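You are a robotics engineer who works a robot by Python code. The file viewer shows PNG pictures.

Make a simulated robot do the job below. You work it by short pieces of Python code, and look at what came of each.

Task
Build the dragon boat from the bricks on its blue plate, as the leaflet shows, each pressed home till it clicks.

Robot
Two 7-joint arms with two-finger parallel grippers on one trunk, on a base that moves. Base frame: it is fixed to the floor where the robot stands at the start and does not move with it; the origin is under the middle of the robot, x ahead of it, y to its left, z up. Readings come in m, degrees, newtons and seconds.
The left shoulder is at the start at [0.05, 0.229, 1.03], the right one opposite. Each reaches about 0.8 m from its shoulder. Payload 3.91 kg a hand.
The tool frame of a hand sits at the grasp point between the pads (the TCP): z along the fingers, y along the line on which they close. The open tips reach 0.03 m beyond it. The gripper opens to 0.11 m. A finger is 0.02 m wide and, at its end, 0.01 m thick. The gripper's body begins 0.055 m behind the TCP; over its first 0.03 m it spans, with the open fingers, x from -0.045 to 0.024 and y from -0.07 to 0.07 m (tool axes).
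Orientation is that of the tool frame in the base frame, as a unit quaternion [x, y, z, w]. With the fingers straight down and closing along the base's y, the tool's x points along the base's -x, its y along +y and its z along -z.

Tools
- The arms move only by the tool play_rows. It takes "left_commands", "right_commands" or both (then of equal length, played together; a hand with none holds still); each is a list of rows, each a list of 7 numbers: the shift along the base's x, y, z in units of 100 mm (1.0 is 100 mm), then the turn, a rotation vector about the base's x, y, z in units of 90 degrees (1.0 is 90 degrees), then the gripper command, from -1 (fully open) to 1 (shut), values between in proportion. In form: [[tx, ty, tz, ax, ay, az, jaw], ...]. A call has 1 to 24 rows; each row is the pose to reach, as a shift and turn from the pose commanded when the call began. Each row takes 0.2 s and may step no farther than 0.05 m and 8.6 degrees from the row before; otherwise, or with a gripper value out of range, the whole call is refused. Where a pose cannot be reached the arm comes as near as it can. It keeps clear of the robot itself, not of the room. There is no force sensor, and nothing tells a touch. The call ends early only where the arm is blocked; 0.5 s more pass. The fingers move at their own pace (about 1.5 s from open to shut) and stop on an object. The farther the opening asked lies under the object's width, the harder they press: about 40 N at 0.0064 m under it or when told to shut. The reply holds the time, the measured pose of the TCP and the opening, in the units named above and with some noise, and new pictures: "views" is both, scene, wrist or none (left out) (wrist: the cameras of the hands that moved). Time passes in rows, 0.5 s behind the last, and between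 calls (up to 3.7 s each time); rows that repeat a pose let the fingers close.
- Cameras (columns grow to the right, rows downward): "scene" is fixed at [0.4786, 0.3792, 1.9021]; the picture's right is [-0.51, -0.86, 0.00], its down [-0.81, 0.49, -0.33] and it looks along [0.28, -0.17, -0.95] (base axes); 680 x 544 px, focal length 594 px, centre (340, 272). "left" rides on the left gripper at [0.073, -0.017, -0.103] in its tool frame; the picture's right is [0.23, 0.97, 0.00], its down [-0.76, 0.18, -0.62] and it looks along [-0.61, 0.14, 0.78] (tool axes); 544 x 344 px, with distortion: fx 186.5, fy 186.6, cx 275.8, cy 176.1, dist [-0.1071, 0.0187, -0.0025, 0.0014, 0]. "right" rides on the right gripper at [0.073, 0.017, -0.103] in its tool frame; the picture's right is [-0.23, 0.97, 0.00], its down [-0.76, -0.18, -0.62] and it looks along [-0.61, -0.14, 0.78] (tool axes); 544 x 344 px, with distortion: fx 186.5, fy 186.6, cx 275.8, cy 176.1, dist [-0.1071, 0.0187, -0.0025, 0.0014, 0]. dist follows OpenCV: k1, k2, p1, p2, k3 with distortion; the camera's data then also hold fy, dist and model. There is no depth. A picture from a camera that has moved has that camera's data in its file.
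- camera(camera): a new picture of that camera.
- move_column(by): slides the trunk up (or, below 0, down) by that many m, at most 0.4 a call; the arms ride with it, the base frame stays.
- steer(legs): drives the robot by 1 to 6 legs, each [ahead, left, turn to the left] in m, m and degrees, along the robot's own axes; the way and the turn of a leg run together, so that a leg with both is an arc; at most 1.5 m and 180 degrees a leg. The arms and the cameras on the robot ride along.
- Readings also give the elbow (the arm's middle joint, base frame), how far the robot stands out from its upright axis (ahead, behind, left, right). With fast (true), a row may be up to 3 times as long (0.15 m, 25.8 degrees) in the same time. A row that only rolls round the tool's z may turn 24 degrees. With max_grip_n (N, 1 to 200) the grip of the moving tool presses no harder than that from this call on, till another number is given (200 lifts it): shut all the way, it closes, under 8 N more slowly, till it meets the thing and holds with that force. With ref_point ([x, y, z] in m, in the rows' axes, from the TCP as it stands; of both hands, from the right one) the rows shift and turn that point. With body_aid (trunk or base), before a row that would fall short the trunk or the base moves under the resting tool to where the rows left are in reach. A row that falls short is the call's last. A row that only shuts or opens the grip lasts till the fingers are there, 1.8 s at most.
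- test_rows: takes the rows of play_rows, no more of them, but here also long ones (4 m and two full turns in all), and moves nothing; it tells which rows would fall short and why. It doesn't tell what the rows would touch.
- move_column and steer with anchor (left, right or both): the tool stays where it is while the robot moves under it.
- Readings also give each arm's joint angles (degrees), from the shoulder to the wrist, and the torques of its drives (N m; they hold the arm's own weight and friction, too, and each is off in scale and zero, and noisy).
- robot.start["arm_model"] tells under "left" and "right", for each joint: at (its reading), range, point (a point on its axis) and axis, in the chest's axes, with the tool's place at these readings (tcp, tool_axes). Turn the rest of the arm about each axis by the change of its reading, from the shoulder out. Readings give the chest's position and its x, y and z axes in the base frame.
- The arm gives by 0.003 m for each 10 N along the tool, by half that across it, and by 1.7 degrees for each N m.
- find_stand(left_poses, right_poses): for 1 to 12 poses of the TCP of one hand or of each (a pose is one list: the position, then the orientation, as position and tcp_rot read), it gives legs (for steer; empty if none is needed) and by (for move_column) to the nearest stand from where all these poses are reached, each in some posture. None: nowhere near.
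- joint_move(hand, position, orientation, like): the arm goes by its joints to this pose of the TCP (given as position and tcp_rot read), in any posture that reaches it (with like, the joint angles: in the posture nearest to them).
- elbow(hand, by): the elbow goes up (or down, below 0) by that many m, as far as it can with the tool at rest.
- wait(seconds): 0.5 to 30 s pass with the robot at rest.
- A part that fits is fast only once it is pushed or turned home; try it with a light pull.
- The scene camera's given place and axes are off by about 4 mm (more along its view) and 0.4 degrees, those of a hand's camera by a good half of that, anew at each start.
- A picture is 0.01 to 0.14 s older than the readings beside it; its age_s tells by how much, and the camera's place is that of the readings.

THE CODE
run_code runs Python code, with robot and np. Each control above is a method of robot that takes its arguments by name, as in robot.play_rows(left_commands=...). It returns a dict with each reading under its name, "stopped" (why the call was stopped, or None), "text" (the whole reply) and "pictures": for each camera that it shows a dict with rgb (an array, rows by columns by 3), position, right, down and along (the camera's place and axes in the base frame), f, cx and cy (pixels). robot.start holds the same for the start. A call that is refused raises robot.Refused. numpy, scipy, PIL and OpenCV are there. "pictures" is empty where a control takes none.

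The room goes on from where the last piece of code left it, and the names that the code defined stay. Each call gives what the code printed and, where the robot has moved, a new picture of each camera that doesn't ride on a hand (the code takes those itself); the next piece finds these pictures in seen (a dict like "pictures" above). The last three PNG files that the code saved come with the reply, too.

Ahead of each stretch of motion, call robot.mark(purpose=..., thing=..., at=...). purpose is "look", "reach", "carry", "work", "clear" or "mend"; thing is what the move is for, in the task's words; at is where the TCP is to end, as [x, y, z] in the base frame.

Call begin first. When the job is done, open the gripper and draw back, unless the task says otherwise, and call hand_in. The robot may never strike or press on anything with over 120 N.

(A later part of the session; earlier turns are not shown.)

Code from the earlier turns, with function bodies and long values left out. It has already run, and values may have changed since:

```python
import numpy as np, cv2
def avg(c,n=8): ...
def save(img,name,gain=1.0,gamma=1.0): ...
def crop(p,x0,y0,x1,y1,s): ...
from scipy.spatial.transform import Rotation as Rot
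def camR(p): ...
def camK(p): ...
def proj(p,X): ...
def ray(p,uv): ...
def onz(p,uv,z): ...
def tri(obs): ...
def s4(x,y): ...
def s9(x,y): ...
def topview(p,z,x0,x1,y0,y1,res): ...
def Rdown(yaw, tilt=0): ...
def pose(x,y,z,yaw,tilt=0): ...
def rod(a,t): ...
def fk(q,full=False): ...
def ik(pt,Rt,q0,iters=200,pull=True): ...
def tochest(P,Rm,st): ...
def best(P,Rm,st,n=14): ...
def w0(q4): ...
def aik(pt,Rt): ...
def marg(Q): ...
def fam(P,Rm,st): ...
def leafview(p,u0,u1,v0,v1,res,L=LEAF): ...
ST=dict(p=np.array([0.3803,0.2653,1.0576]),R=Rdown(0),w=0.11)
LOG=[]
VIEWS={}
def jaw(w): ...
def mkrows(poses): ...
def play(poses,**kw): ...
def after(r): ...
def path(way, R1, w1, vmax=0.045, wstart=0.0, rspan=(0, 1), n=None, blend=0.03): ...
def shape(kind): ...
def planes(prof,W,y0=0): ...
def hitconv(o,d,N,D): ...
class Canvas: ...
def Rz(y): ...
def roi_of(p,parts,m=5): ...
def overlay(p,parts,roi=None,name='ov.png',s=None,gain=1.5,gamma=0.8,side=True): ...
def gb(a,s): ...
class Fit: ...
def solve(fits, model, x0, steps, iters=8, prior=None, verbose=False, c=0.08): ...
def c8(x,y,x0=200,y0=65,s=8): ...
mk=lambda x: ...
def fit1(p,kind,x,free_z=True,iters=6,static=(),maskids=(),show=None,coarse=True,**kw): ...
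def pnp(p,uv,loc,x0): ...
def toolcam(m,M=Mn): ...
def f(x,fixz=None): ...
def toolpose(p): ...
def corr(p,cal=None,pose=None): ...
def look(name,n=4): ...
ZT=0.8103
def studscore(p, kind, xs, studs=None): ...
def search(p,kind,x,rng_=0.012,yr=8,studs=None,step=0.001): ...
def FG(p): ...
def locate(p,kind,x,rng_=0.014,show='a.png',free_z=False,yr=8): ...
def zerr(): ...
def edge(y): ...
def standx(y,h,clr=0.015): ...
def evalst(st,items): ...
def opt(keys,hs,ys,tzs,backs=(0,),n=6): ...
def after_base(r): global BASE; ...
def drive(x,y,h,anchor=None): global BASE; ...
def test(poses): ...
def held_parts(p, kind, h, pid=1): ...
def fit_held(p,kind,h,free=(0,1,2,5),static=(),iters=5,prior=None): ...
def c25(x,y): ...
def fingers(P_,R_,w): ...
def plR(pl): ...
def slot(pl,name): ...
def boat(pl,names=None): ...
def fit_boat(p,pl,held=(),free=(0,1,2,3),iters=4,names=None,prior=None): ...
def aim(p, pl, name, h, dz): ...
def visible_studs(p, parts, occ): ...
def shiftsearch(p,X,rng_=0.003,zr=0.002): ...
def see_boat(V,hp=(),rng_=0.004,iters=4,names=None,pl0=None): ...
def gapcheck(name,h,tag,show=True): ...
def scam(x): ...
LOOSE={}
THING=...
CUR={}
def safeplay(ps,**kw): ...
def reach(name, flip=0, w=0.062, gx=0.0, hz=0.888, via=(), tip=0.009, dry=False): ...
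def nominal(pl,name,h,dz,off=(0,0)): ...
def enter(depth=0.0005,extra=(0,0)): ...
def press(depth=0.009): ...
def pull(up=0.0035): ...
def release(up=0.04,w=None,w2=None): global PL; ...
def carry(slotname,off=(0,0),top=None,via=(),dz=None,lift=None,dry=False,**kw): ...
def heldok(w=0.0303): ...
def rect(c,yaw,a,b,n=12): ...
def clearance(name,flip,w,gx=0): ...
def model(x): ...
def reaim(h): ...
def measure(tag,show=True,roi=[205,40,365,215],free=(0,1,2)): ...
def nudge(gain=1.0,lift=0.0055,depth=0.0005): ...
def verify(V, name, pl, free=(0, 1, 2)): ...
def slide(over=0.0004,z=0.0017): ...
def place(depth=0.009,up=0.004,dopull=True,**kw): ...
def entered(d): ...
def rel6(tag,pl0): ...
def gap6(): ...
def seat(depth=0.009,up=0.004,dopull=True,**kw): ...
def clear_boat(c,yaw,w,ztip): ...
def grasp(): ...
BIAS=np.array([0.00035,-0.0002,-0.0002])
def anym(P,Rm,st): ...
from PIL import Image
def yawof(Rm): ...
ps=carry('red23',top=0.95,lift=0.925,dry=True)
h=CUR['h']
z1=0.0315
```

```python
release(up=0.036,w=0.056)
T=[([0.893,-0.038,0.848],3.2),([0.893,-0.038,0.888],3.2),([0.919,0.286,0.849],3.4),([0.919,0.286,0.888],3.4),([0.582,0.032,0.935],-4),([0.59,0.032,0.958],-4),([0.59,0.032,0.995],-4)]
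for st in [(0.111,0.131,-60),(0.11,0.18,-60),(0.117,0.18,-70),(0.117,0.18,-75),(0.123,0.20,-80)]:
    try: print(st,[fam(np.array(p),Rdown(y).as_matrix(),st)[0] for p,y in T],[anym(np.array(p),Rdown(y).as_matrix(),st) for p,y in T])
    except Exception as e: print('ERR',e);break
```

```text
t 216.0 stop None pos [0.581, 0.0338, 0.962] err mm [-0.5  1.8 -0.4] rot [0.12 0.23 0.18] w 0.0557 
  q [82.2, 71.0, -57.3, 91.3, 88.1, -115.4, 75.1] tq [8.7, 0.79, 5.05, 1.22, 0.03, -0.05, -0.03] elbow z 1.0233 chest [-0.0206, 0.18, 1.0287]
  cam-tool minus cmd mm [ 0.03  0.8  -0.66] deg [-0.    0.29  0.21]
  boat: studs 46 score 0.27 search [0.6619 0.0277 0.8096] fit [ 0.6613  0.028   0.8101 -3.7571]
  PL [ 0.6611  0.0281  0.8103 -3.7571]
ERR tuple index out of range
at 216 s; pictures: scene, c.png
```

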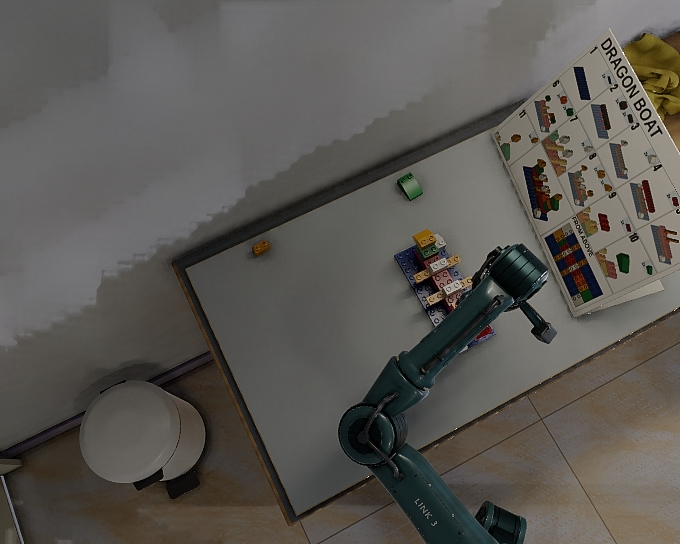

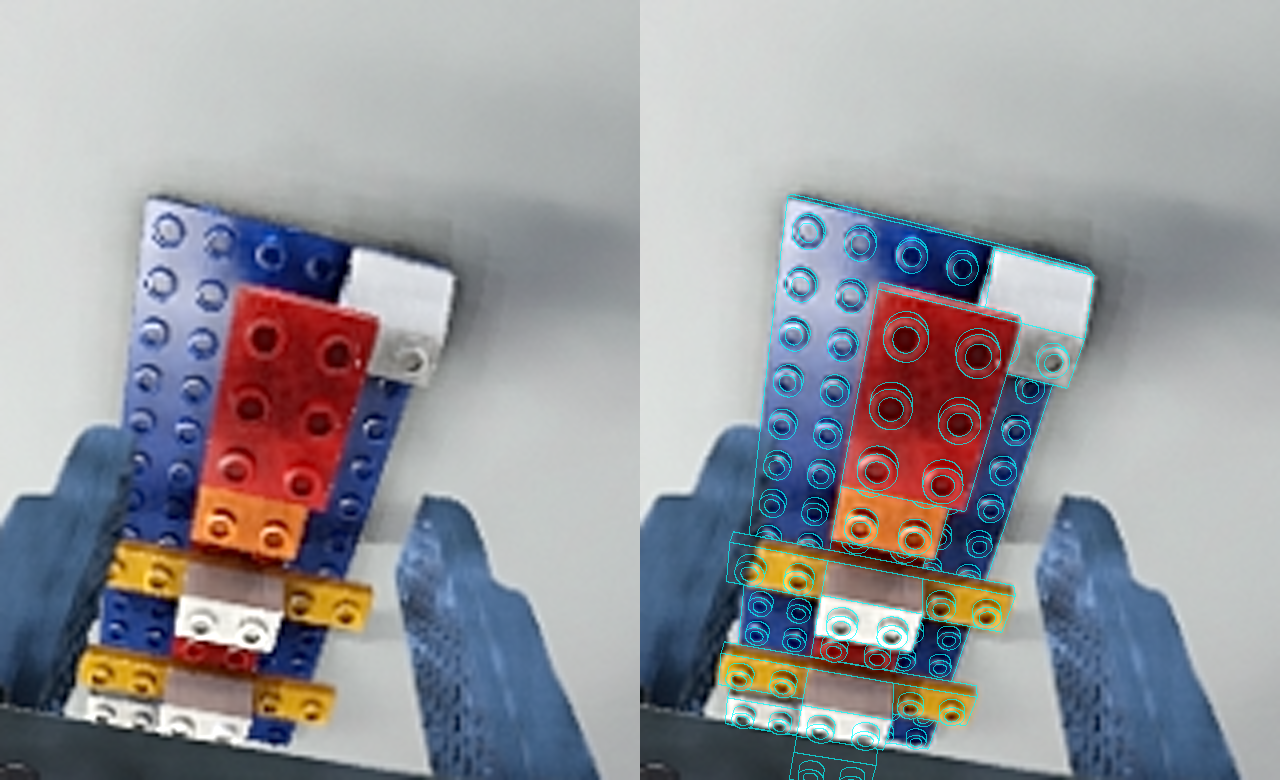

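```python
for st in [(0.111,0.131,-60,0),(0.11,0.16,-60,0),(0.11,0.18,-60,0),(0.11,0.18,-65,0),(0.117,0.18,-70,0),(0.117,0.18,-75,0),(0.123,0.20,-80,0)]:
    print(st,[fam(np.array(p),Rdown(y).as_matrix(),st)[0] for p,y in T],[anym(np.array(p),Rdown(y).as_matrix(),st) for p,y in T])
    print('    ',[list(fam(np.array(p),Rdown(y).as_matrix(),st)[1]) if fam(np.array(p),Rdown(y).as_matrix(),st)[1] is not None else None for p,y in (T[0],T[2],T[5])])
r=robot.camera(camera='scene')
print([k for k in robot.start.keys()])
print(robot.start.get('text','')[:1500])
```

```text
(0.111, 0.131, -60, 0) [-11, -99, 25, 23, 18, 21, 25] [7, -99, 25, 23, 18, 21, 25]
     [[np.int64(-77), np.int64(143), np.int64(1), np.int64(19), np.int64(171), np.int64(-81), np.int64(28)], [np.int64(-37), np.int64(97), np.int64(25), np.int64(37), np.int64(103), np.int64(-86), np.int64(14)], [np.int64(-1), np.int64(107), np.int64(15), np.int64(122), np.int64(113), np.int64(-93), np.int64(91)]]
(0.11, 0.16, -60, 0) [-99, -99, 27, 25, 22, 25, 27] [-99, -99, 27, 25, 22, 25, 27]
     [None, [np.int64(-38), np.int64(102), np.int64(13), np.int64(39), np.int64(116), np.int64(-82), np.int64(16)], [np.int64(-14), np.int64(112), np.int64(27), np.int64(119), np.int64(114), np.int64(-89), np.int64(92)]]
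(0.11, 0.18, -60, 0) [-99, -99, 26, 26, 25, 28, 26] [-99, -99, 26, 26, 25, 28, 26]
     [None, [np.int64(-39), np.int64(108), np.int64(2), np.int64(40), np.int64(129), np.int64(-78), np.int64(16)], [np.int64(-20), np.int64(116), np.int64(30), np.int64(116), np.int64(115), np.int64(-86), np.int64(92)]]
(0.11, 0.18, -65, 0) [-99, -99, 30, 29, 21, 24, 27] [-99, -99, 30, 29, 21, 24, 27]
     [None, [np.int64(0), np.int64(98), np.int64(-20), np.int64(43), np.int64(110), np.int64(-83), np.int64(18)], [np.int64(-2), np.int64(111), np.int64(13), np.int64(119), np.int64(114), np.int64(-89), np.int64(93)]]
(0.117, 0.18, -70, 0) [0, 3, 35, 34, 17, 20, 23] [19, 17, 35, 34, 17, 20, 23]
     [[np.int64(-67), np.int64(132), np.int64(0), np.int64(31), np.int64(163), np.int64(-76), np.int64(33)], [np.int64(33), np.int64(105), np.int64(-61), np.int64(47), np.int64(117), np.int64(-79), np.int64(17)], [np.int64(23), np.int64(109), np.int64(-9), np.int64(124), np.int64(113), np.int64(-92), np.int64(95)]]
(0.117, 0.18, -75, 0) [9, 14, 34, 33, 14, 17, 21] [27, 24, 34, 33, 14, 17, 21]
     [[np.int64(-56), np.int64(124), np.int64(-2), np.int64(39), np.int64(153), np.int64(-73), np.int64(35)], [np.int64(52), np.int64(109), np.int64(-79), np.int64(47), np.int64(116), np.int64(-80), np.int64(15)], [np.int64(48), np.int64(111), np.int64(-32), np.int64(126), np.int64(112), np.int64(-96), np.int64(95)]]
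(0.123, 0.2, -80, 0) [18, 24, 32, 30, 13, 16, 19] [27, 24, 32, 30, 13, 16, 19]
     [[np.int64(-47), np.int64(115), np.int64(2), np.int64(43), np.int64(139), np.int64(-74), np.int64(40)], [np.int64(65), np.int64(115), np.int64(-88), np.int64(50), np.int64(111), np.int64(-81), np.int64(17)], [np.int64(55), np.int64(115), np.int64(-39), np.int64(128), np.int64(113), np.int64(-96), np.int64(96)]]
['stopped', 'text', 'time_s', 'left_position', 'left_tcp_rot', 'left_grip_width', 'left_joint angles', 'left_joint torques', 'left_elbow', 'right_position', 'right_tcp_rot', 'right_grip_width', 'right_joint angles', 'right_joint torques', 'right_elbow', 'trunk travel left (down, up)', 'robot x, y, heading', 'stands out', 'chest position', 'chest axes', 'pictures', 'arm_model']
time_s: 0.0
left_position: [0.3796, 0.2656, 1.0576]
left_tcp_rot: [0.001, 1.0, 0.0, 0.0]
left_grip_width: 0.1101
left_joint angles: [-20.9, 132.6, 42.6, 106.4, 131.6, -90.9, 40.4]
left_joint torques: [7.61, 4.29, 3.77, -3.17, 0.02, -0.1, -0.05]
left_elbow: [0.1426, 0.4471, 1.2296]
right_position: [0.3509, -0.033, 1.1041]
right_tcp_rot: [0.0, 1.0, 0.0, 0.0]
right_grip_width: 0.1098
right_joint angles: [113.9, 16.8, -67.9, 93.8, -62.5, 115.2, -92.1]
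right_joint torques: [11.94, 0.05, 4.46, -1.67, 0.01, -0.01, -0.05]
right_elbow: [0.3248, -0.2993, 1.1601]
trunk travel left (down, up): [-0.25, 0.253]
robot x, y, heading: [0.0005, 0.0005, -0.0]
stands out: [0.428, 0.295, 0.523, 0.366]
chest position: [-0.0008, 0.0009, 1.0294]
chest axes: [[1.0, 0.0, 0.0], [0.0, 1.0, 0.0], [0.0, 0.0, 1.0]]
at 216 s; pictures: none, as the robot has not moved
```

```python
st=(0.120,0.19,-78,0)
print([fam(np.array(p),Rdown(y).as_matrix(),st)[0] for p,y in T])
x=LOOSE['gcurve']
robot.mark(purpose='reach',thing=THING['gcurve'],at=[float(x[0])+0.007,float(x[1]),ZT+0.038])
r=drive(0.120,0.19,-78,anchor='left')
print(r['text'][:1200])
V=look('after_drive2')
print(ST['p'],LOG[-1]['pos'],V['tp'])
print(yawof(ST['R'].as_matrix()),yawof(LOG[-1]['rot'].as_matrix()),yawof(V['tR']))
```

```text
[15, 20, 34, 32, 13, 16, 20]
base [  0.1153   0.1915 -78.    ]
t 219.4 stop None pos [0.5774, 0.0297, 0.9629] err mm [-4.1 -2.3  0.5] rot [-0.13 -0.34 -0.28] w 0.0557 
  q [78.4, 105.3, -53.4, 128.4, 108.6, -107.7, 101.0] tq [2.67, 1.37, 3.93, -0.76, 0.05, -0.09, -0.13] elbow z 1.0555 chest [0.1149, 0.1897, 1.0286]
time_s: 219.4
left_position: [0.5774, 0.0297, 0.9629]
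left_tcp_rot: [0.038, 0.999, -0.001, 0.003]
left_grip_width: 0.0557
left_joint angles: [78.4, 105.3, -53.4, 128.4, 108.6, -107.7, 101.0]
left_joint torques: [2.67, 1.37, 3.93, -0.76, 0.05, -0.09, -0.13]
left_elbow: [0.6358, 0.3107, 1.0555]
right_position: [0.1522, -0.1612, 1.1046]
right_tcp_rot: [0.632, 0.775, 0.001, 0.0]
right_grip_width: 0.1098
right_joint angles: [113.9, 16.7, -67.9, 93.7, -62.5, 115.2, -92.1]
right_joint torques: [12.14, 0.06, 4.44, -1.66, -0.01, -0.03, -0.05]
right_elbow: [-0.1138, -0.1883, 1.1586]
trunk travel left (down, up): [-0.25, 0.253]
robot x, y, heading: [0.1153, 0.1915, -78.0]
stands out: [0.4, 0.295, 0.597, 0.366]
chest position: [0.1149, 0.1897, 1.0286]
chest axes: [[0.202, -0.9794, 0.0002], [0.9794, 0.202, 0.0002], [-0.0003, 0.0002, 1.0]]
  cam-tool minus cmd mm [-3.85 -3.02 -0.38] deg [-0.26 -0.27 -0.3 ]
[0.58151624 0.03204164 0.96238054] [0.5774 0.0297 0.9629] [0.57767123 0.0290206  0.96200204]
-4.073861416149318 -4.3564295131666375 -4.372136380154835
at 219 s; pictures: scene
```

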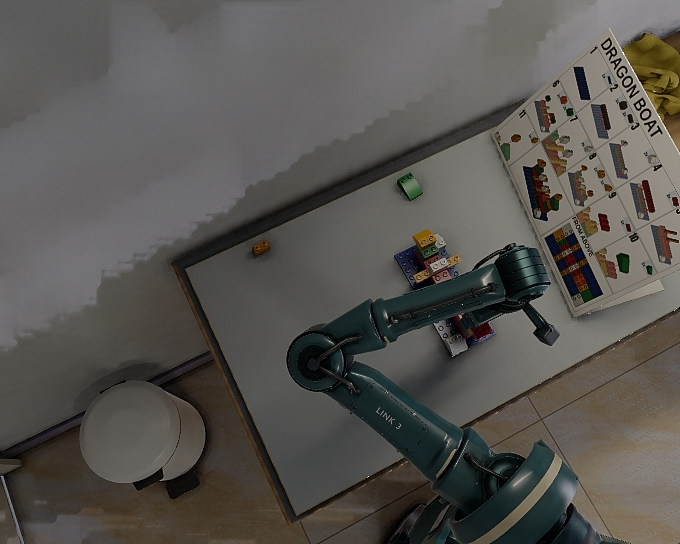

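```python
ST['p']=np.array([0.5778,0.0296,0.9628]);ST['R']=Rdown(-4.3)
reach('gcurve',180,0.056,gx=-0.005,hz=0.888,tip=0.006,via=[[0.86,-0.03,0.948]],dry=True)
ps=path([[0.86,-0.03,0.948],[0.890,-0.038,0.888]],Rdown(3.2),0.056,blend=0.05);print(np.round([p[0] for p in ps],3))
```

```text
11 every row is in reach
[[ 0.594  0.026  0.962]
 [ 0.619  0.021  0.961]
 [ 0.651  0.014  0.959]
 [ 0.687  0.006  0.957]
 [ 0.727 -0.002  0.955]
 [ 0.768 -0.011  0.953]
 [ 0.808 -0.019  0.951]
 [ 0.844 -0.027  0.943]
 [ 0.869 -0.033  0.924]
 [ 0.883 -0.036  0.903]
 [ 0.89  -0.038  0.888]]
at 219 s; pictures: scene
```

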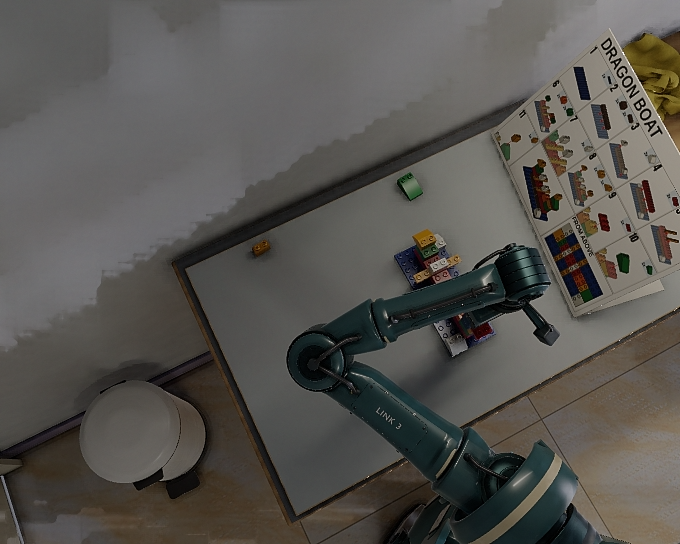

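```python
reach('gcurve',180,0.056,gx=-0.005,hz=0.888,tip=0.006,via=[[0.86,-0.03,0.948]])
print(CUR['x'])
Image.fromarray(np.clip(CUR['V']['rgb'],0,255).astype(np.uint8)).resize((1088,688),Image.LANCZOS).save('b.png')
```

```text
t 222.6 stop None pos [0.8902, -0.0358, 0.8889] err mm [-0.1  2.6  0.9] rot [-0.1  -0.58 -0.1 ] w 0.0557 
  q [75.9, 74.2, -52.2, 41.7, 68.7, -102.4, 45.2] tq [7.72, 3.08, 3.07, 3.01, 0.03, -0.07, -0.06] elbow z 1.0202 chest [0.115, 0.1892, 1.0304]
  cam-tool minus cmd mm [-0.07  1.    0.95] deg [-0.05 -0.45 -0.11]
  search [  0.8838  -0.0392   0.8103 182.6913] score 0.84 fit [  0.8835  -0.0391   0.8103 182.3757]
  moved from map mm [-1.8 -0.5]
[  0.88347292  -0.03913922   0.8103     182.37572344]
at 223 s; pictures: scene, a.png, b.png
```

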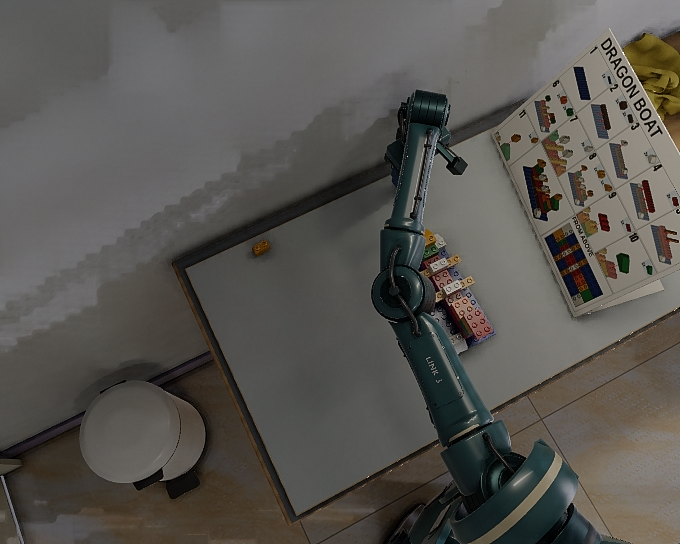

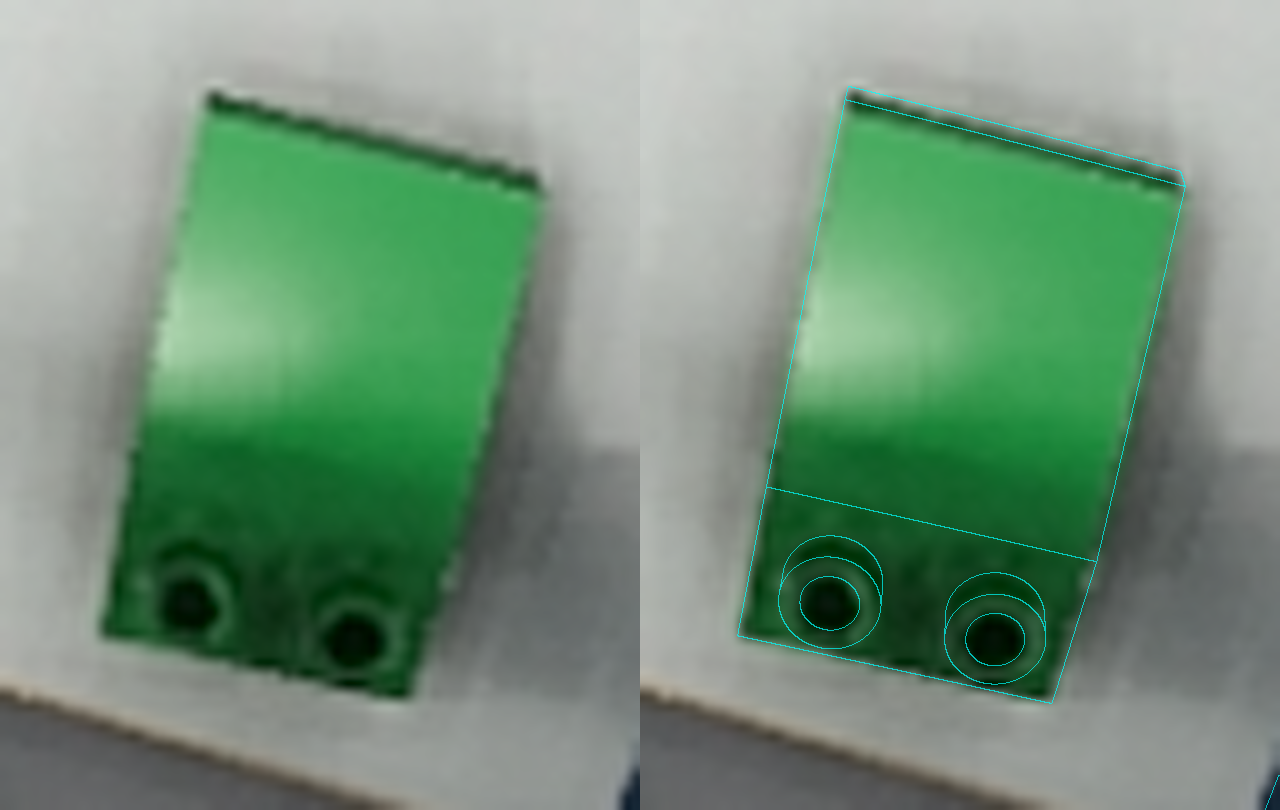

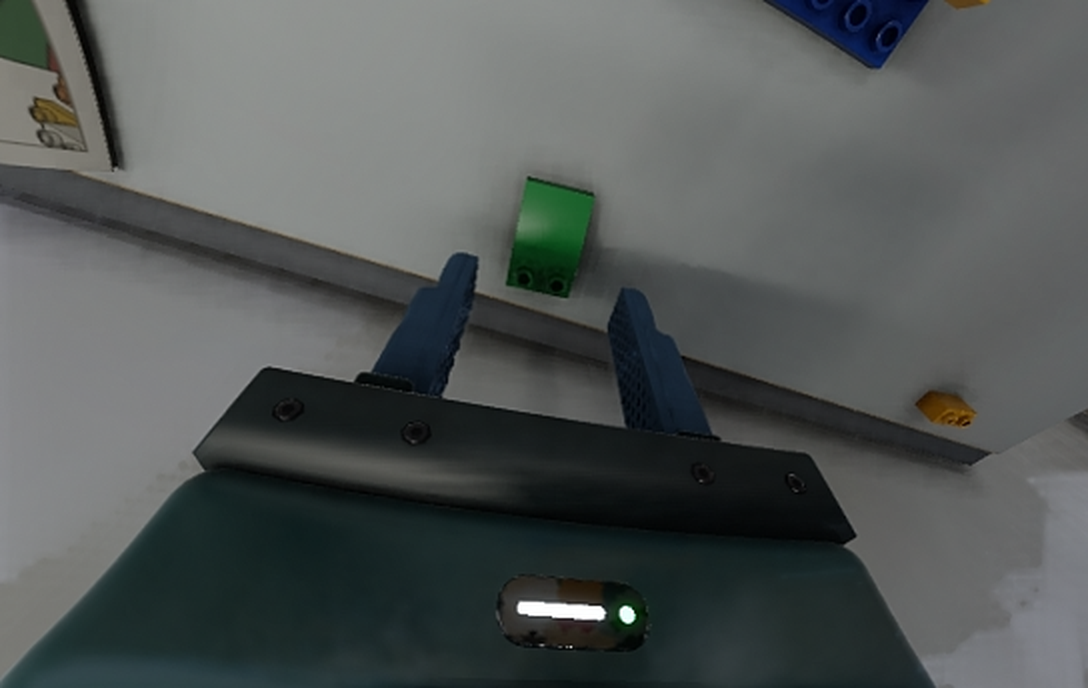

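```python
dd=np.array([0,0.001,0.001]);ST['p']=ST['p']+dd;ST['R']=Rot.from_rotvec([-0.1,-0.3,0],degrees=True)*ST['R']
CUR['V']['cmd']=(ST['p'].copy(),ST['R'])
grasp()
ps=carry('gslope',top=0.972,lift=0.93,via=[[0.80,-0.015,0.962]],dry=True)
print(np.round([p[0] for p in ps],3))
```

```text
t 224.5 stop None pos [0.8877, -0.0393, 0.846] err mm [-0.8 -0.4 -0.7] rot [ 0.23 -0.11  0.26] w 0.0307 
  q [67.7, 74.4, -51.8, 42.5, 73.4, -96.9, 46.0] tq [7.88, 4.61, 3.12, 2.17, 0.02, -0.07, -0.05] elbow z 1.0064 chest [0.115, 0.1892, 1.0304]
  cam-tool minus cmd mm [ 0.53 -0.41 -1.86] deg [ 0.25 -0.04  0.23]
  search [  0.885   -0.0399   0.8103 182.3757] score 0.67 fit [  0.8848  -0.0396   0.8103 182.0948]
  held [  3.43   0.02  36.13   0.     0.     0.15 180.  ]
  z in hand by readings 34.82
16 every row is in reach
[[ 0.888 -0.039  0.861]
 [ 0.888 -0.039  0.883]
 [ 0.888 -0.039  0.91 ]
 [ 0.872 -0.035  0.936]
 [ 0.84  -0.026  0.948]
 [ 0.805 -0.017  0.959]
 [ 0.767 -0.008  0.963]
 [ 0.729  0.001  0.965]
 [ 0.692  0.009  0.967]
 [ 0.657  0.016  0.968]
 [ 0.625  0.023  0.97 ]
 [ 0.599  0.029  0.971]
 [ 0.579  0.033  0.965]
 [ 0.577  0.034  0.951]
 [ 0.577  0.034  0.947]
 [ 0.577  0.034  0.945]]
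at 225 s; pictures: scene, a.png
```

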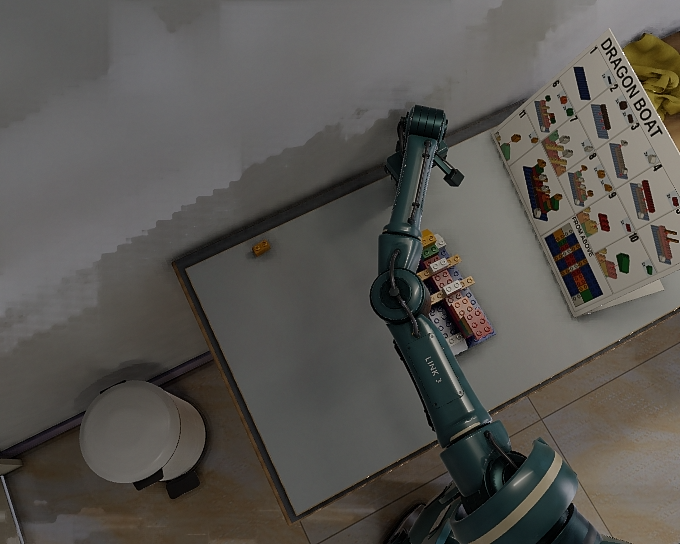

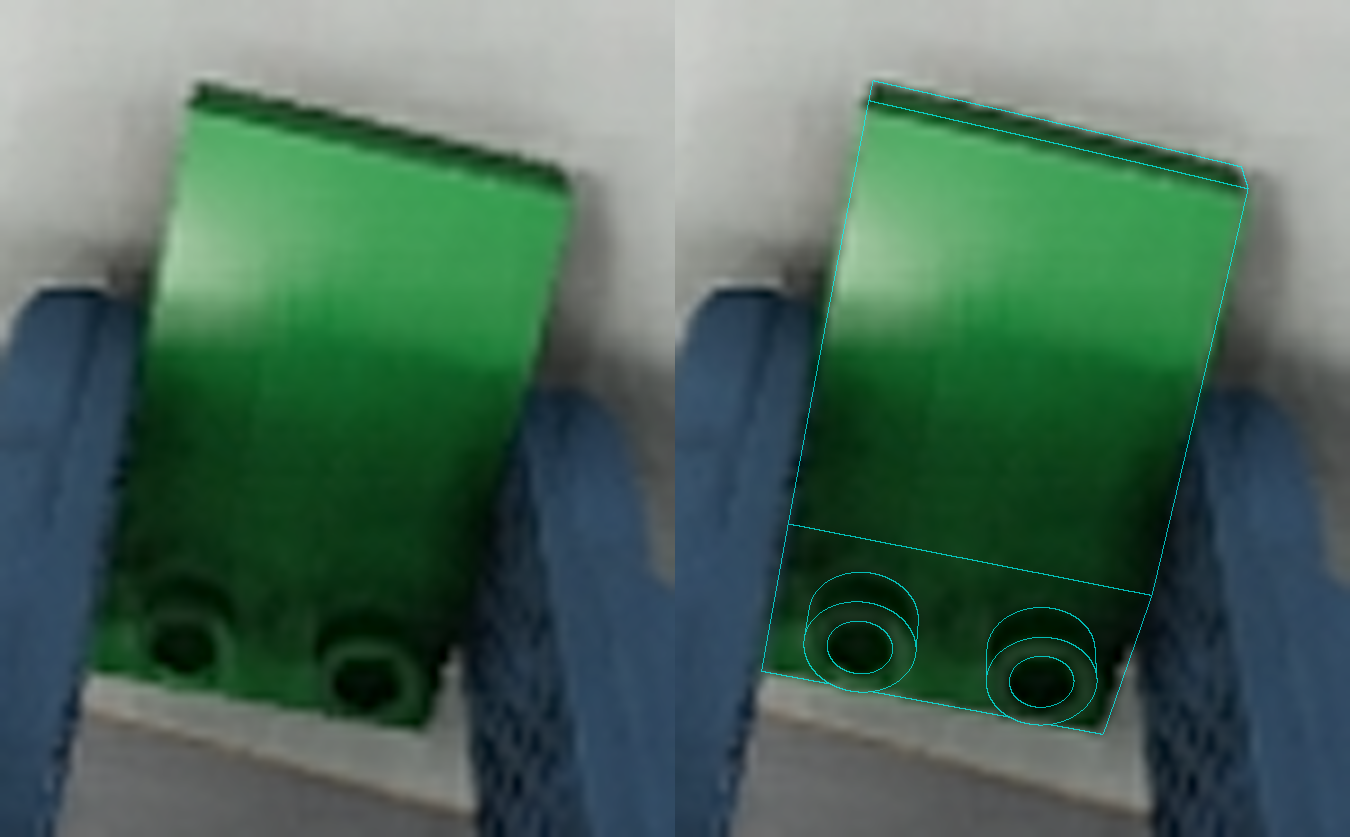

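```python
h=CUR['h'];z1=0.0356;h[:3]+=(z1-h[2])*np.array([-0.55,0.13,1]);CUR['z0']=z1
d=carry('gslope',top=0.972,lift=0.93,via=[[0.80,-0.015,0.962]])
print(np.round(CUR['pl'],4))
```

```text
t 228.0 stop None pos [0.5758, 0.0334, 0.9425] err mm [-1.2 -0.3 -2.9] rot [-0.11  0.12  0.21] w 0.0307 
  q [70.6, 109.6, -51.9, 130.6, 108.0, -100.4, 99.6] tq [1.41, 2.82, 3.98, -0.85, 0.03, 0.02, -0.07] elbow z 1.0708 chest [0.115, 0.1892, 1.0299]
  cam-tool minus cmd mm [ 0.22  0.09 -1.79] deg [-0.06  0.14  0.13]
  boat: studs 18 score 0.24 search [0.6626 0.0273 0.8108] fit [ 0.6614  0.0274  0.8118 -3.9158]
  held [  3.47  -0.2   35.61   0.     0.     0.   180.  ] to seat mm [ 0.06 -0.34 -6.65] yaw -0.29 e [-0.5 -0.1 -2.3]
[ 0.6614  0.0274  0.8118 -3.9158]
at 228 s; pictures: scene, b.png
```

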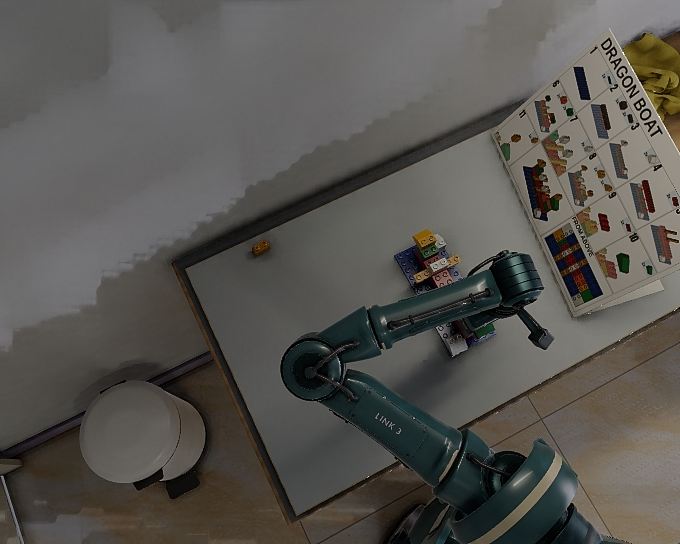

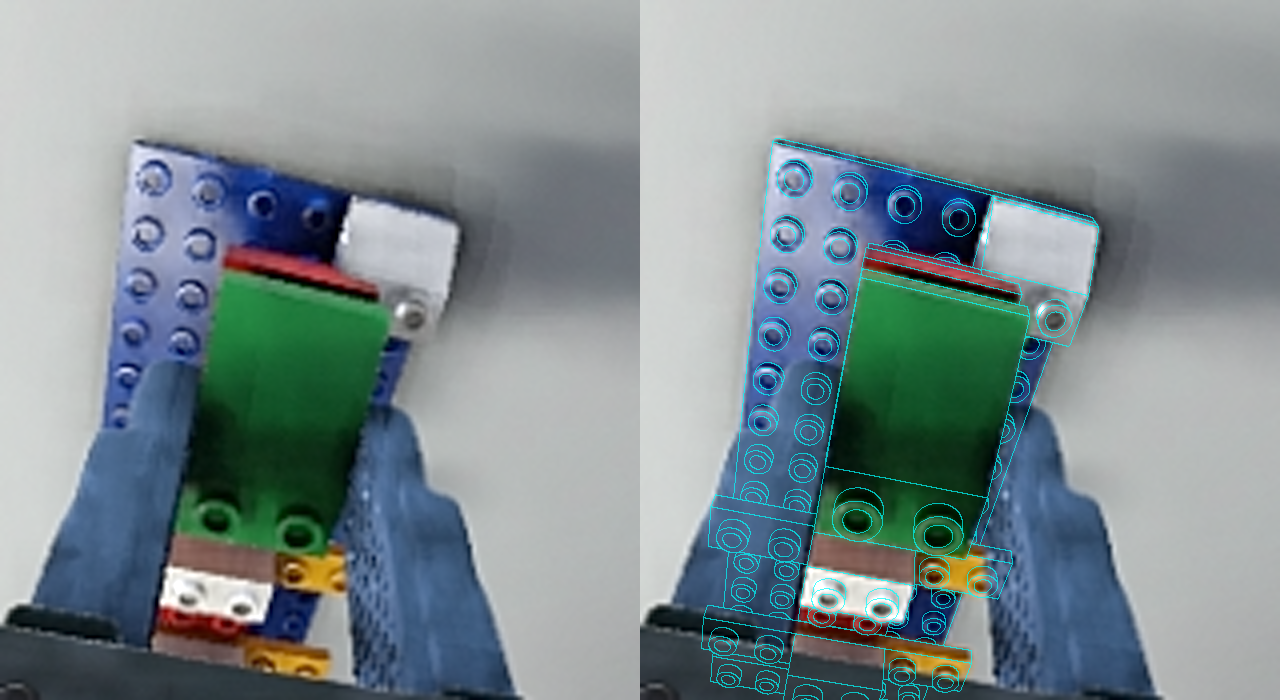

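```python
BIAS[:]=[0.00055,-0.0001,-0.0002]
place(depth=0.009,up=0.003)
```

```text
t 228.9 stop None pos [0.5761, 0.0331, 0.9384] err mm [-1.3 -0.1  0.4] rot [-0.12 -0.23  0.03] w 0.0307 
  q [70.2, 109.6, -52.6, 130.8, 107.2, -99.5, 99.1] tq [-0.45, 1.55, 1.33, 0.06, 0.08, 0.1, -0.08] elbow z 1.0742 chest [0.1152, 0.189, 1.031]
  cam-tool minus cmd mm [ 0.03 -0.89  0.27] deg [-0.16 -0.12  0.03]
  boat: studs 18 score 0.27 search [0.6626 0.0268 0.8091] fit [ 0.6614  0.0272  0.8103 -3.767 ]
  held [  3.31  -0.13  35.68   0.     0.     0.   180.  ] to seat mm [-0.62  0.75 -2.76] yaw 0.25 e [-0.6 -0.5  0.3]
t 229.5 stop None pos [0.5759, 0.0332, 0.938] err mm [-1.5  0.   8.5] rot [-0.24 -0.22  0.03] w 0.0307 
  q [70.0, 109.8, -52.7, 130.8, 107.0, -99.1, 98.9] tq [-3.03, 1.74, -3.08, 1.15, 0.03, -0.3, -0.03] elbow z 1.0738 chest [0.1138, 0.1894, 1.0317]
  cam-tool minus cmd mm [-1.5   0.05  9.05] deg [-0.22 -0.27 -0.01]
  boat: studs 17 score 0.29 search [0.6613 0.0278 0.8096] fit [ 0.6601  0.0281  0.8107 -3.8658]
  held [  3.12  -0.19  35.73   0.     0.     0.   180.  ] to seat mm [-0.7   0.88 -2.52] yaw 0.19 e [-1.5  0.   8.8]
  drop mm 0.23
NOT FLUSH
CHECK
at 230 s; pictures: scene, b.png
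```

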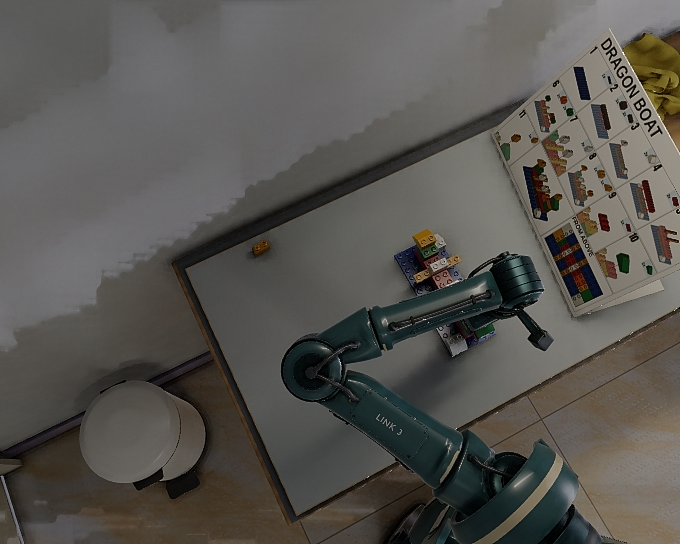

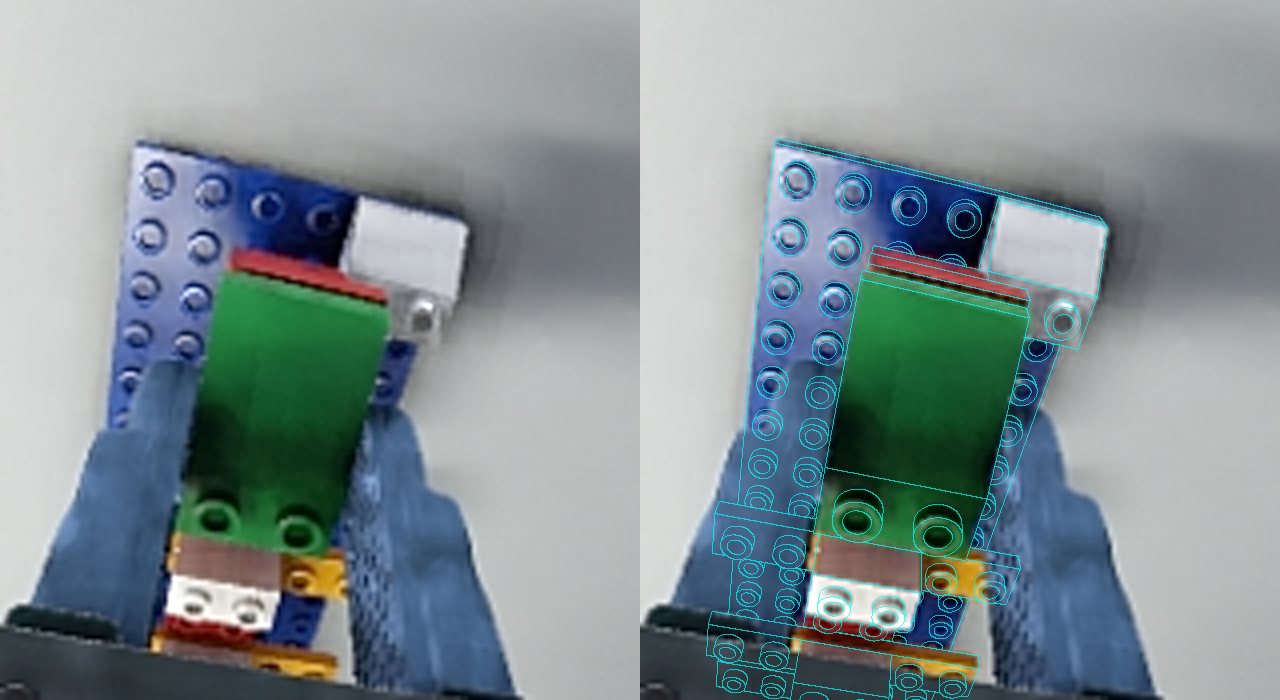

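```python
robot.mark(purpose='mend',thing=THING['gcurve'],at=CUR['seat'][0].tolist())
slide(over=0.0003);d=measure('in3')
```

```text
t 230.5 stop None pos [0.577, 0.0335, 0.9387] err mm [-0.3 -0.7  0.7] rot [-0.45  0.13 -0.06] w 0.0307 
  q [70.0, 110.3, -52.8, 130.8, 107.5, -98.8, 98.6] tq [0.32, 2.87, 2.04, -0.01, -0.07, -0.45, -0.15] elbow z 1.0741 chest [0.1152, 0.1881, 1.0315]
  cam-tool minus cmd mm [ 0.3  -0.68  0.41] deg [-0.43  0.19 -0.07]
  boat: studs 17 score 0.3 search [0.6618 0.0271 0.8106] fit [ 0.6608  0.0272  0.8117 -3.8656]
  held [  3.3   -0.21  35.6    0.     0.     0.   180.  ] to seat mm [-1.14 -0.29 -1.59] yaw 0.15 e [ 0.  -0.7  0.5]
at 231 s; pictures: scene, b.png
```

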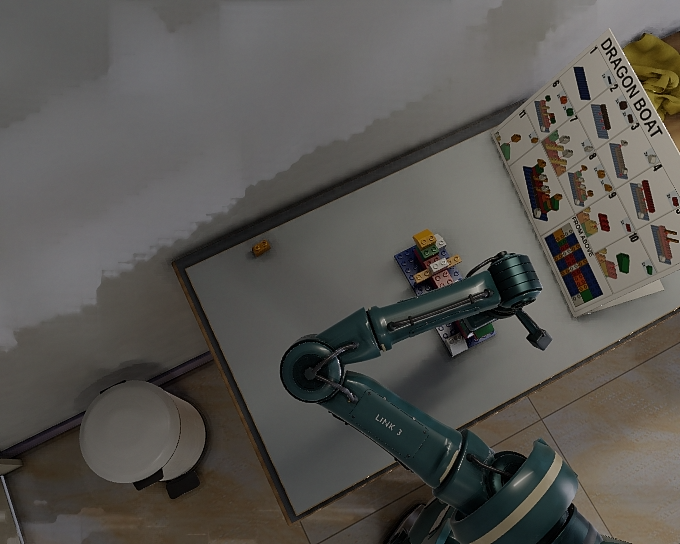

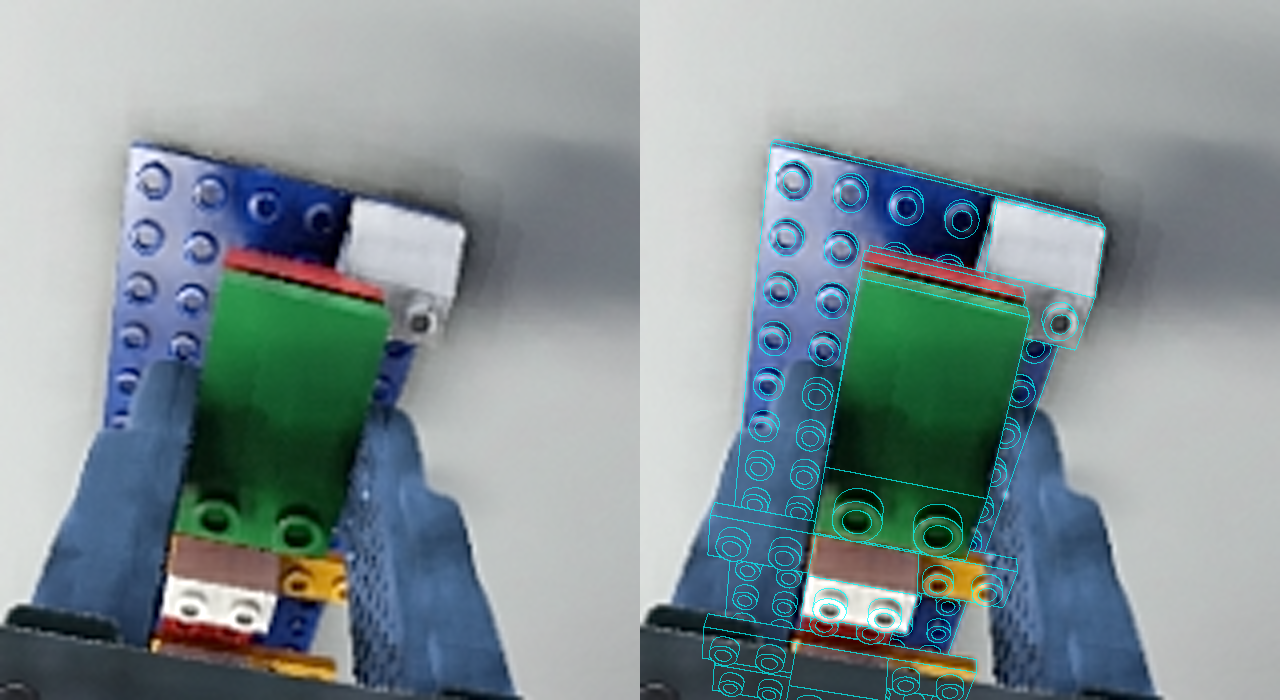

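```python
print(gap6())
ims=[]
for t in ['pre','in','press','in3']:
    V=VIEWS['gcurve_'+t]
    a=np.clip(V['rgb'][92:132,252:312]*1.6,0,255).astype(np.uint8)
    ims.append(np.array(Image.fromarray(a).resize((720,480),Image.BICUBIC)))
Image.fromarray(np.vstack([np.hstack(ims[:2]),np.hstack(ims[2:])])).save('a.png')
for t in ['pre','in','press','in3']:
    V=VIEWS['gcurve_'+t];print(t,np.round(V['tp'],4),V['log']['pos'],np.round(V['cmd'][0],4))
```

```text
  6dof [ 0.6608  0.027   0.8119 -3.9194 -0.2544 -0.1573] to seat [-1.39  0.14 -1.61]
[-0.00138742  0.00013866 -0.00161467]
pre [0.5772 0.0337 0.9436] [0.5758 0.0334 0.9425] [0.577  0.0337 0.9454]
in [0.5774 0.0323 0.9383] [0.5761 0.0331 0.9384] [0.5774 0.0332 0.938 ]
press [0.5759 0.0332 0.9386] [0.5759 0.0332 0.938 ] [0.5774 0.0332 0.9295]
in3 [0.5776 0.0336 0.9385] [0.577  0.0335 0.9387] [0.5773 0.0342 0.938 ]
at 231 s; pictures: a.png
```

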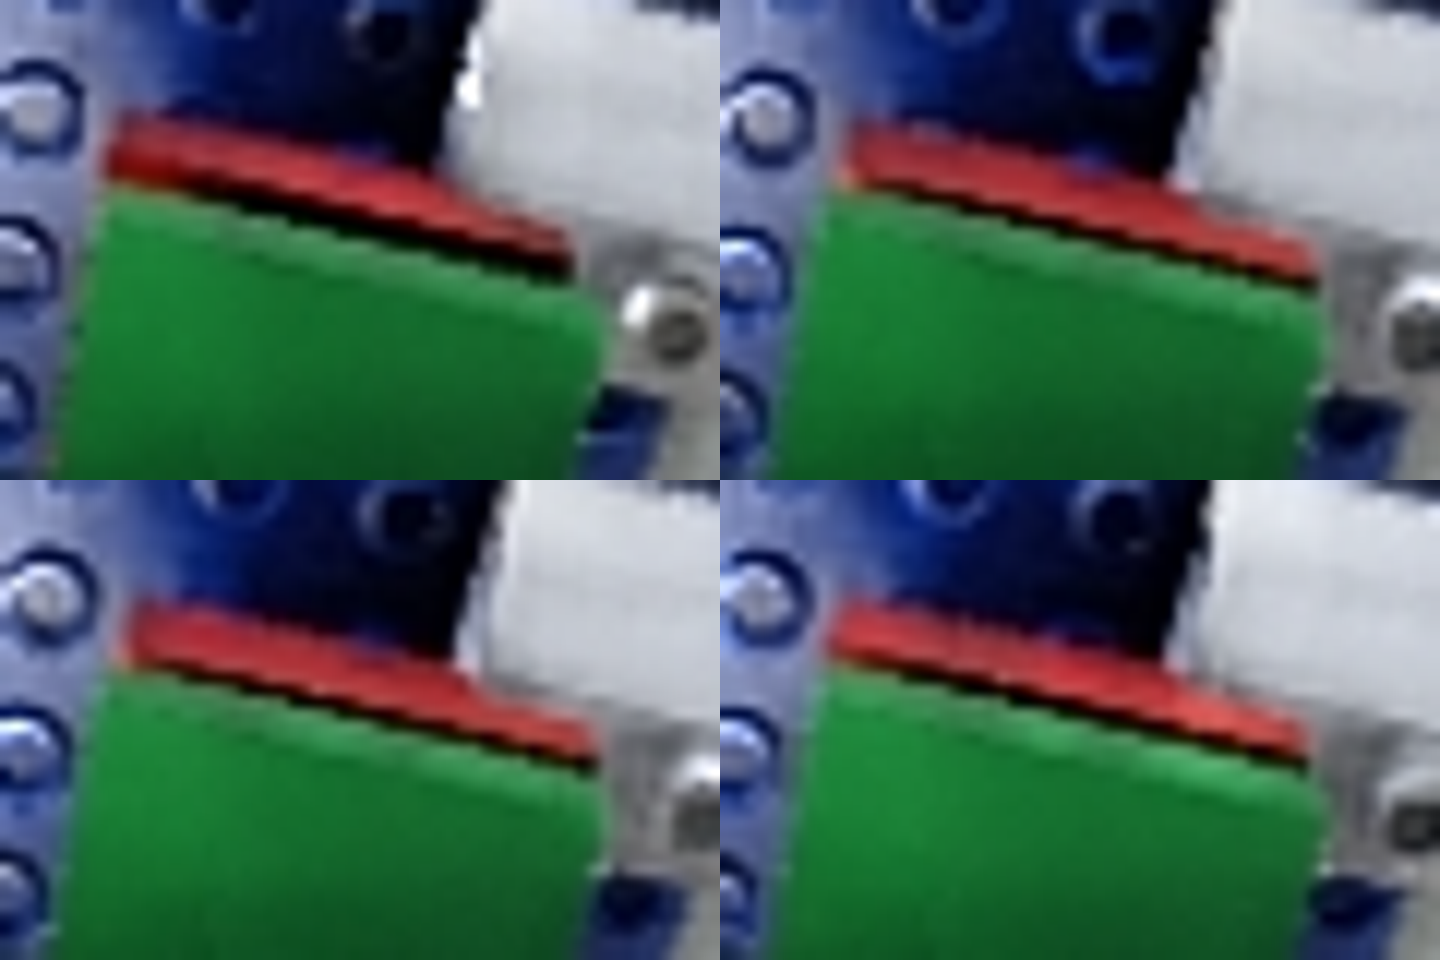

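```python
robot.mark(purpose='work',thing=THING['gcurve'],at=CUR['seat'][0].tolist())
d=press(0.0085)
```

```text
t 231.2 stop None pos [0.5763, 0.0335, 0.9341] err mm [-1.  -0.7  4.1] rot [-0.58 -0.09  0.05] w 0.0307 
  q [69.8, 110.7, -53.5, 131.2, 106.8, -97.6, 98.4] tq [-2.34, 1.22, -0.57, 0.46, -0.03, -0.63, -0.07] elbow z 1.0758 chest [0.1136, 0.1891, 1.0314]
  cam-tool minus cmd mm [-0.57 -2.53  3.47] deg [-0.7  -0.04 -0.05]
  boat: studs 13 score 0.4 search [0.6608 0.0253 0.8091] fit [ 0.6602  0.0254  0.8097 -3.8014]
  held [  3.32  -0.22  35.62   0.     0.     0.   180.  ] to seat mm [-0.95 -0.11  1.44] yaw 0.2 e [-0.8 -1.6  3.8]
at 231 s; pictures: scene, b.png
```

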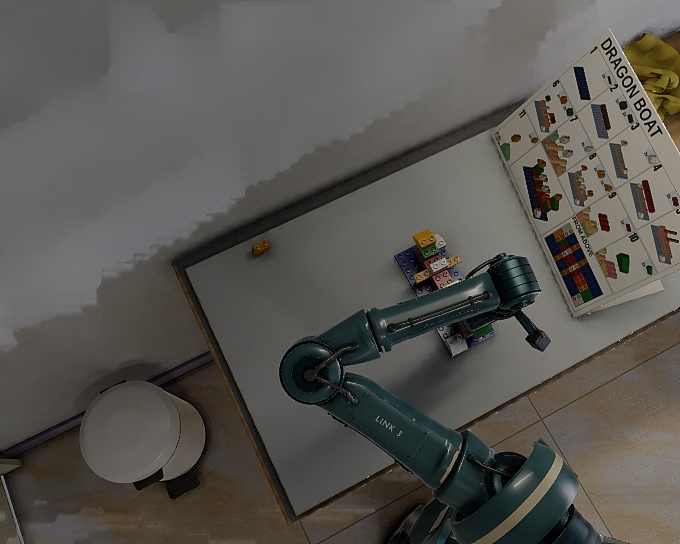

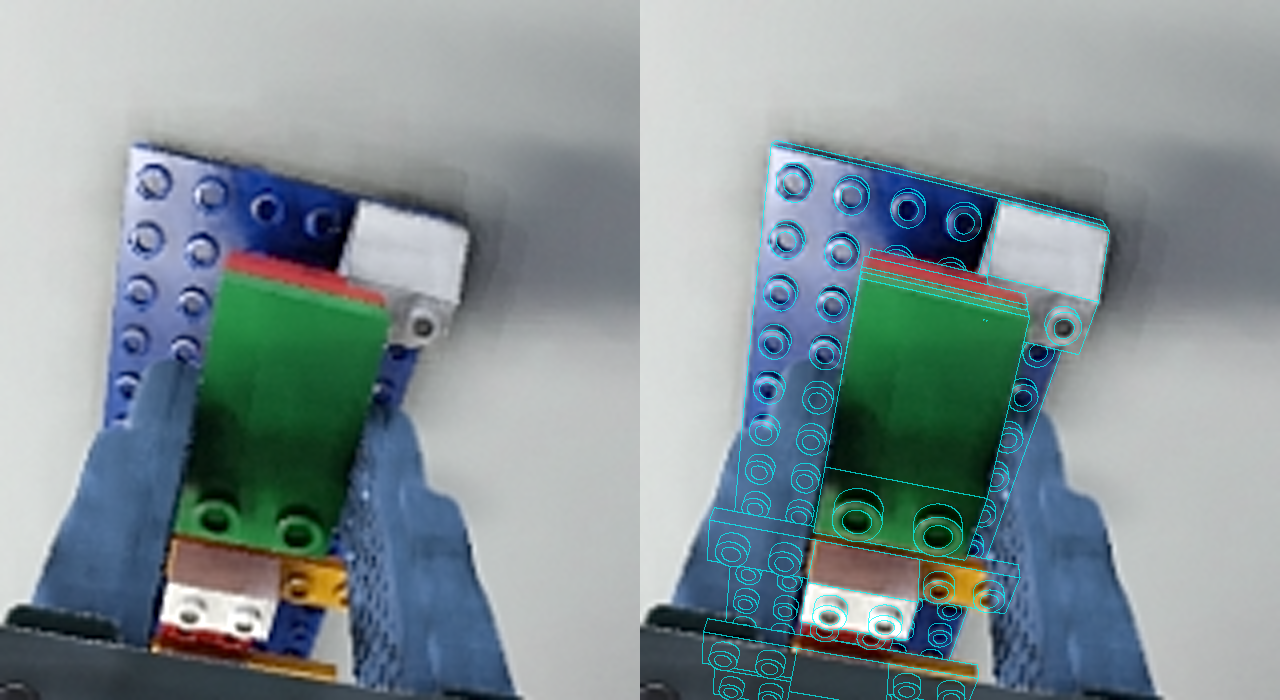

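```python
g,R=CUR['seat'];CUR['seat']=(g-[0,0,0.001],R)
d2=pull(0.0035)
```

```text
t 232.0 stop None pos [0.5774, 0.0348, 0.9379] err mm [ 0.1  0.6 -3.1] rot [-0.1   0.35 -0.18] w 0.0307 
  q [69.7, 110.4, -52.6, 130.8, 107.6, -98.9, 98.4] tq [1.51, 2.21, 4.49, -1.45, 0.01, -0.12, -0.04] elbow z 1.0738 chest [0.1151, 0.1892, 1.0307]
  cam-tool minus cmd mm [ 1.96  0.77 -5.36] deg [-0.09  0.38 -0.05]
  boat: studs 17 score 0.3 search [0.6628 0.0288 0.8098] fit [ 0.6618  0.029   0.8114 -4.1011]
  held [  3.31  -0.05  35.63   0.     0.     0.   180.  ] to seat mm [-1.62  0.02  0.91] yaw -0.1 e [ 1.1  0.7 -4.3]
  plate z rise mm 1.1
at 232 s; pictures: scene, b.png
```

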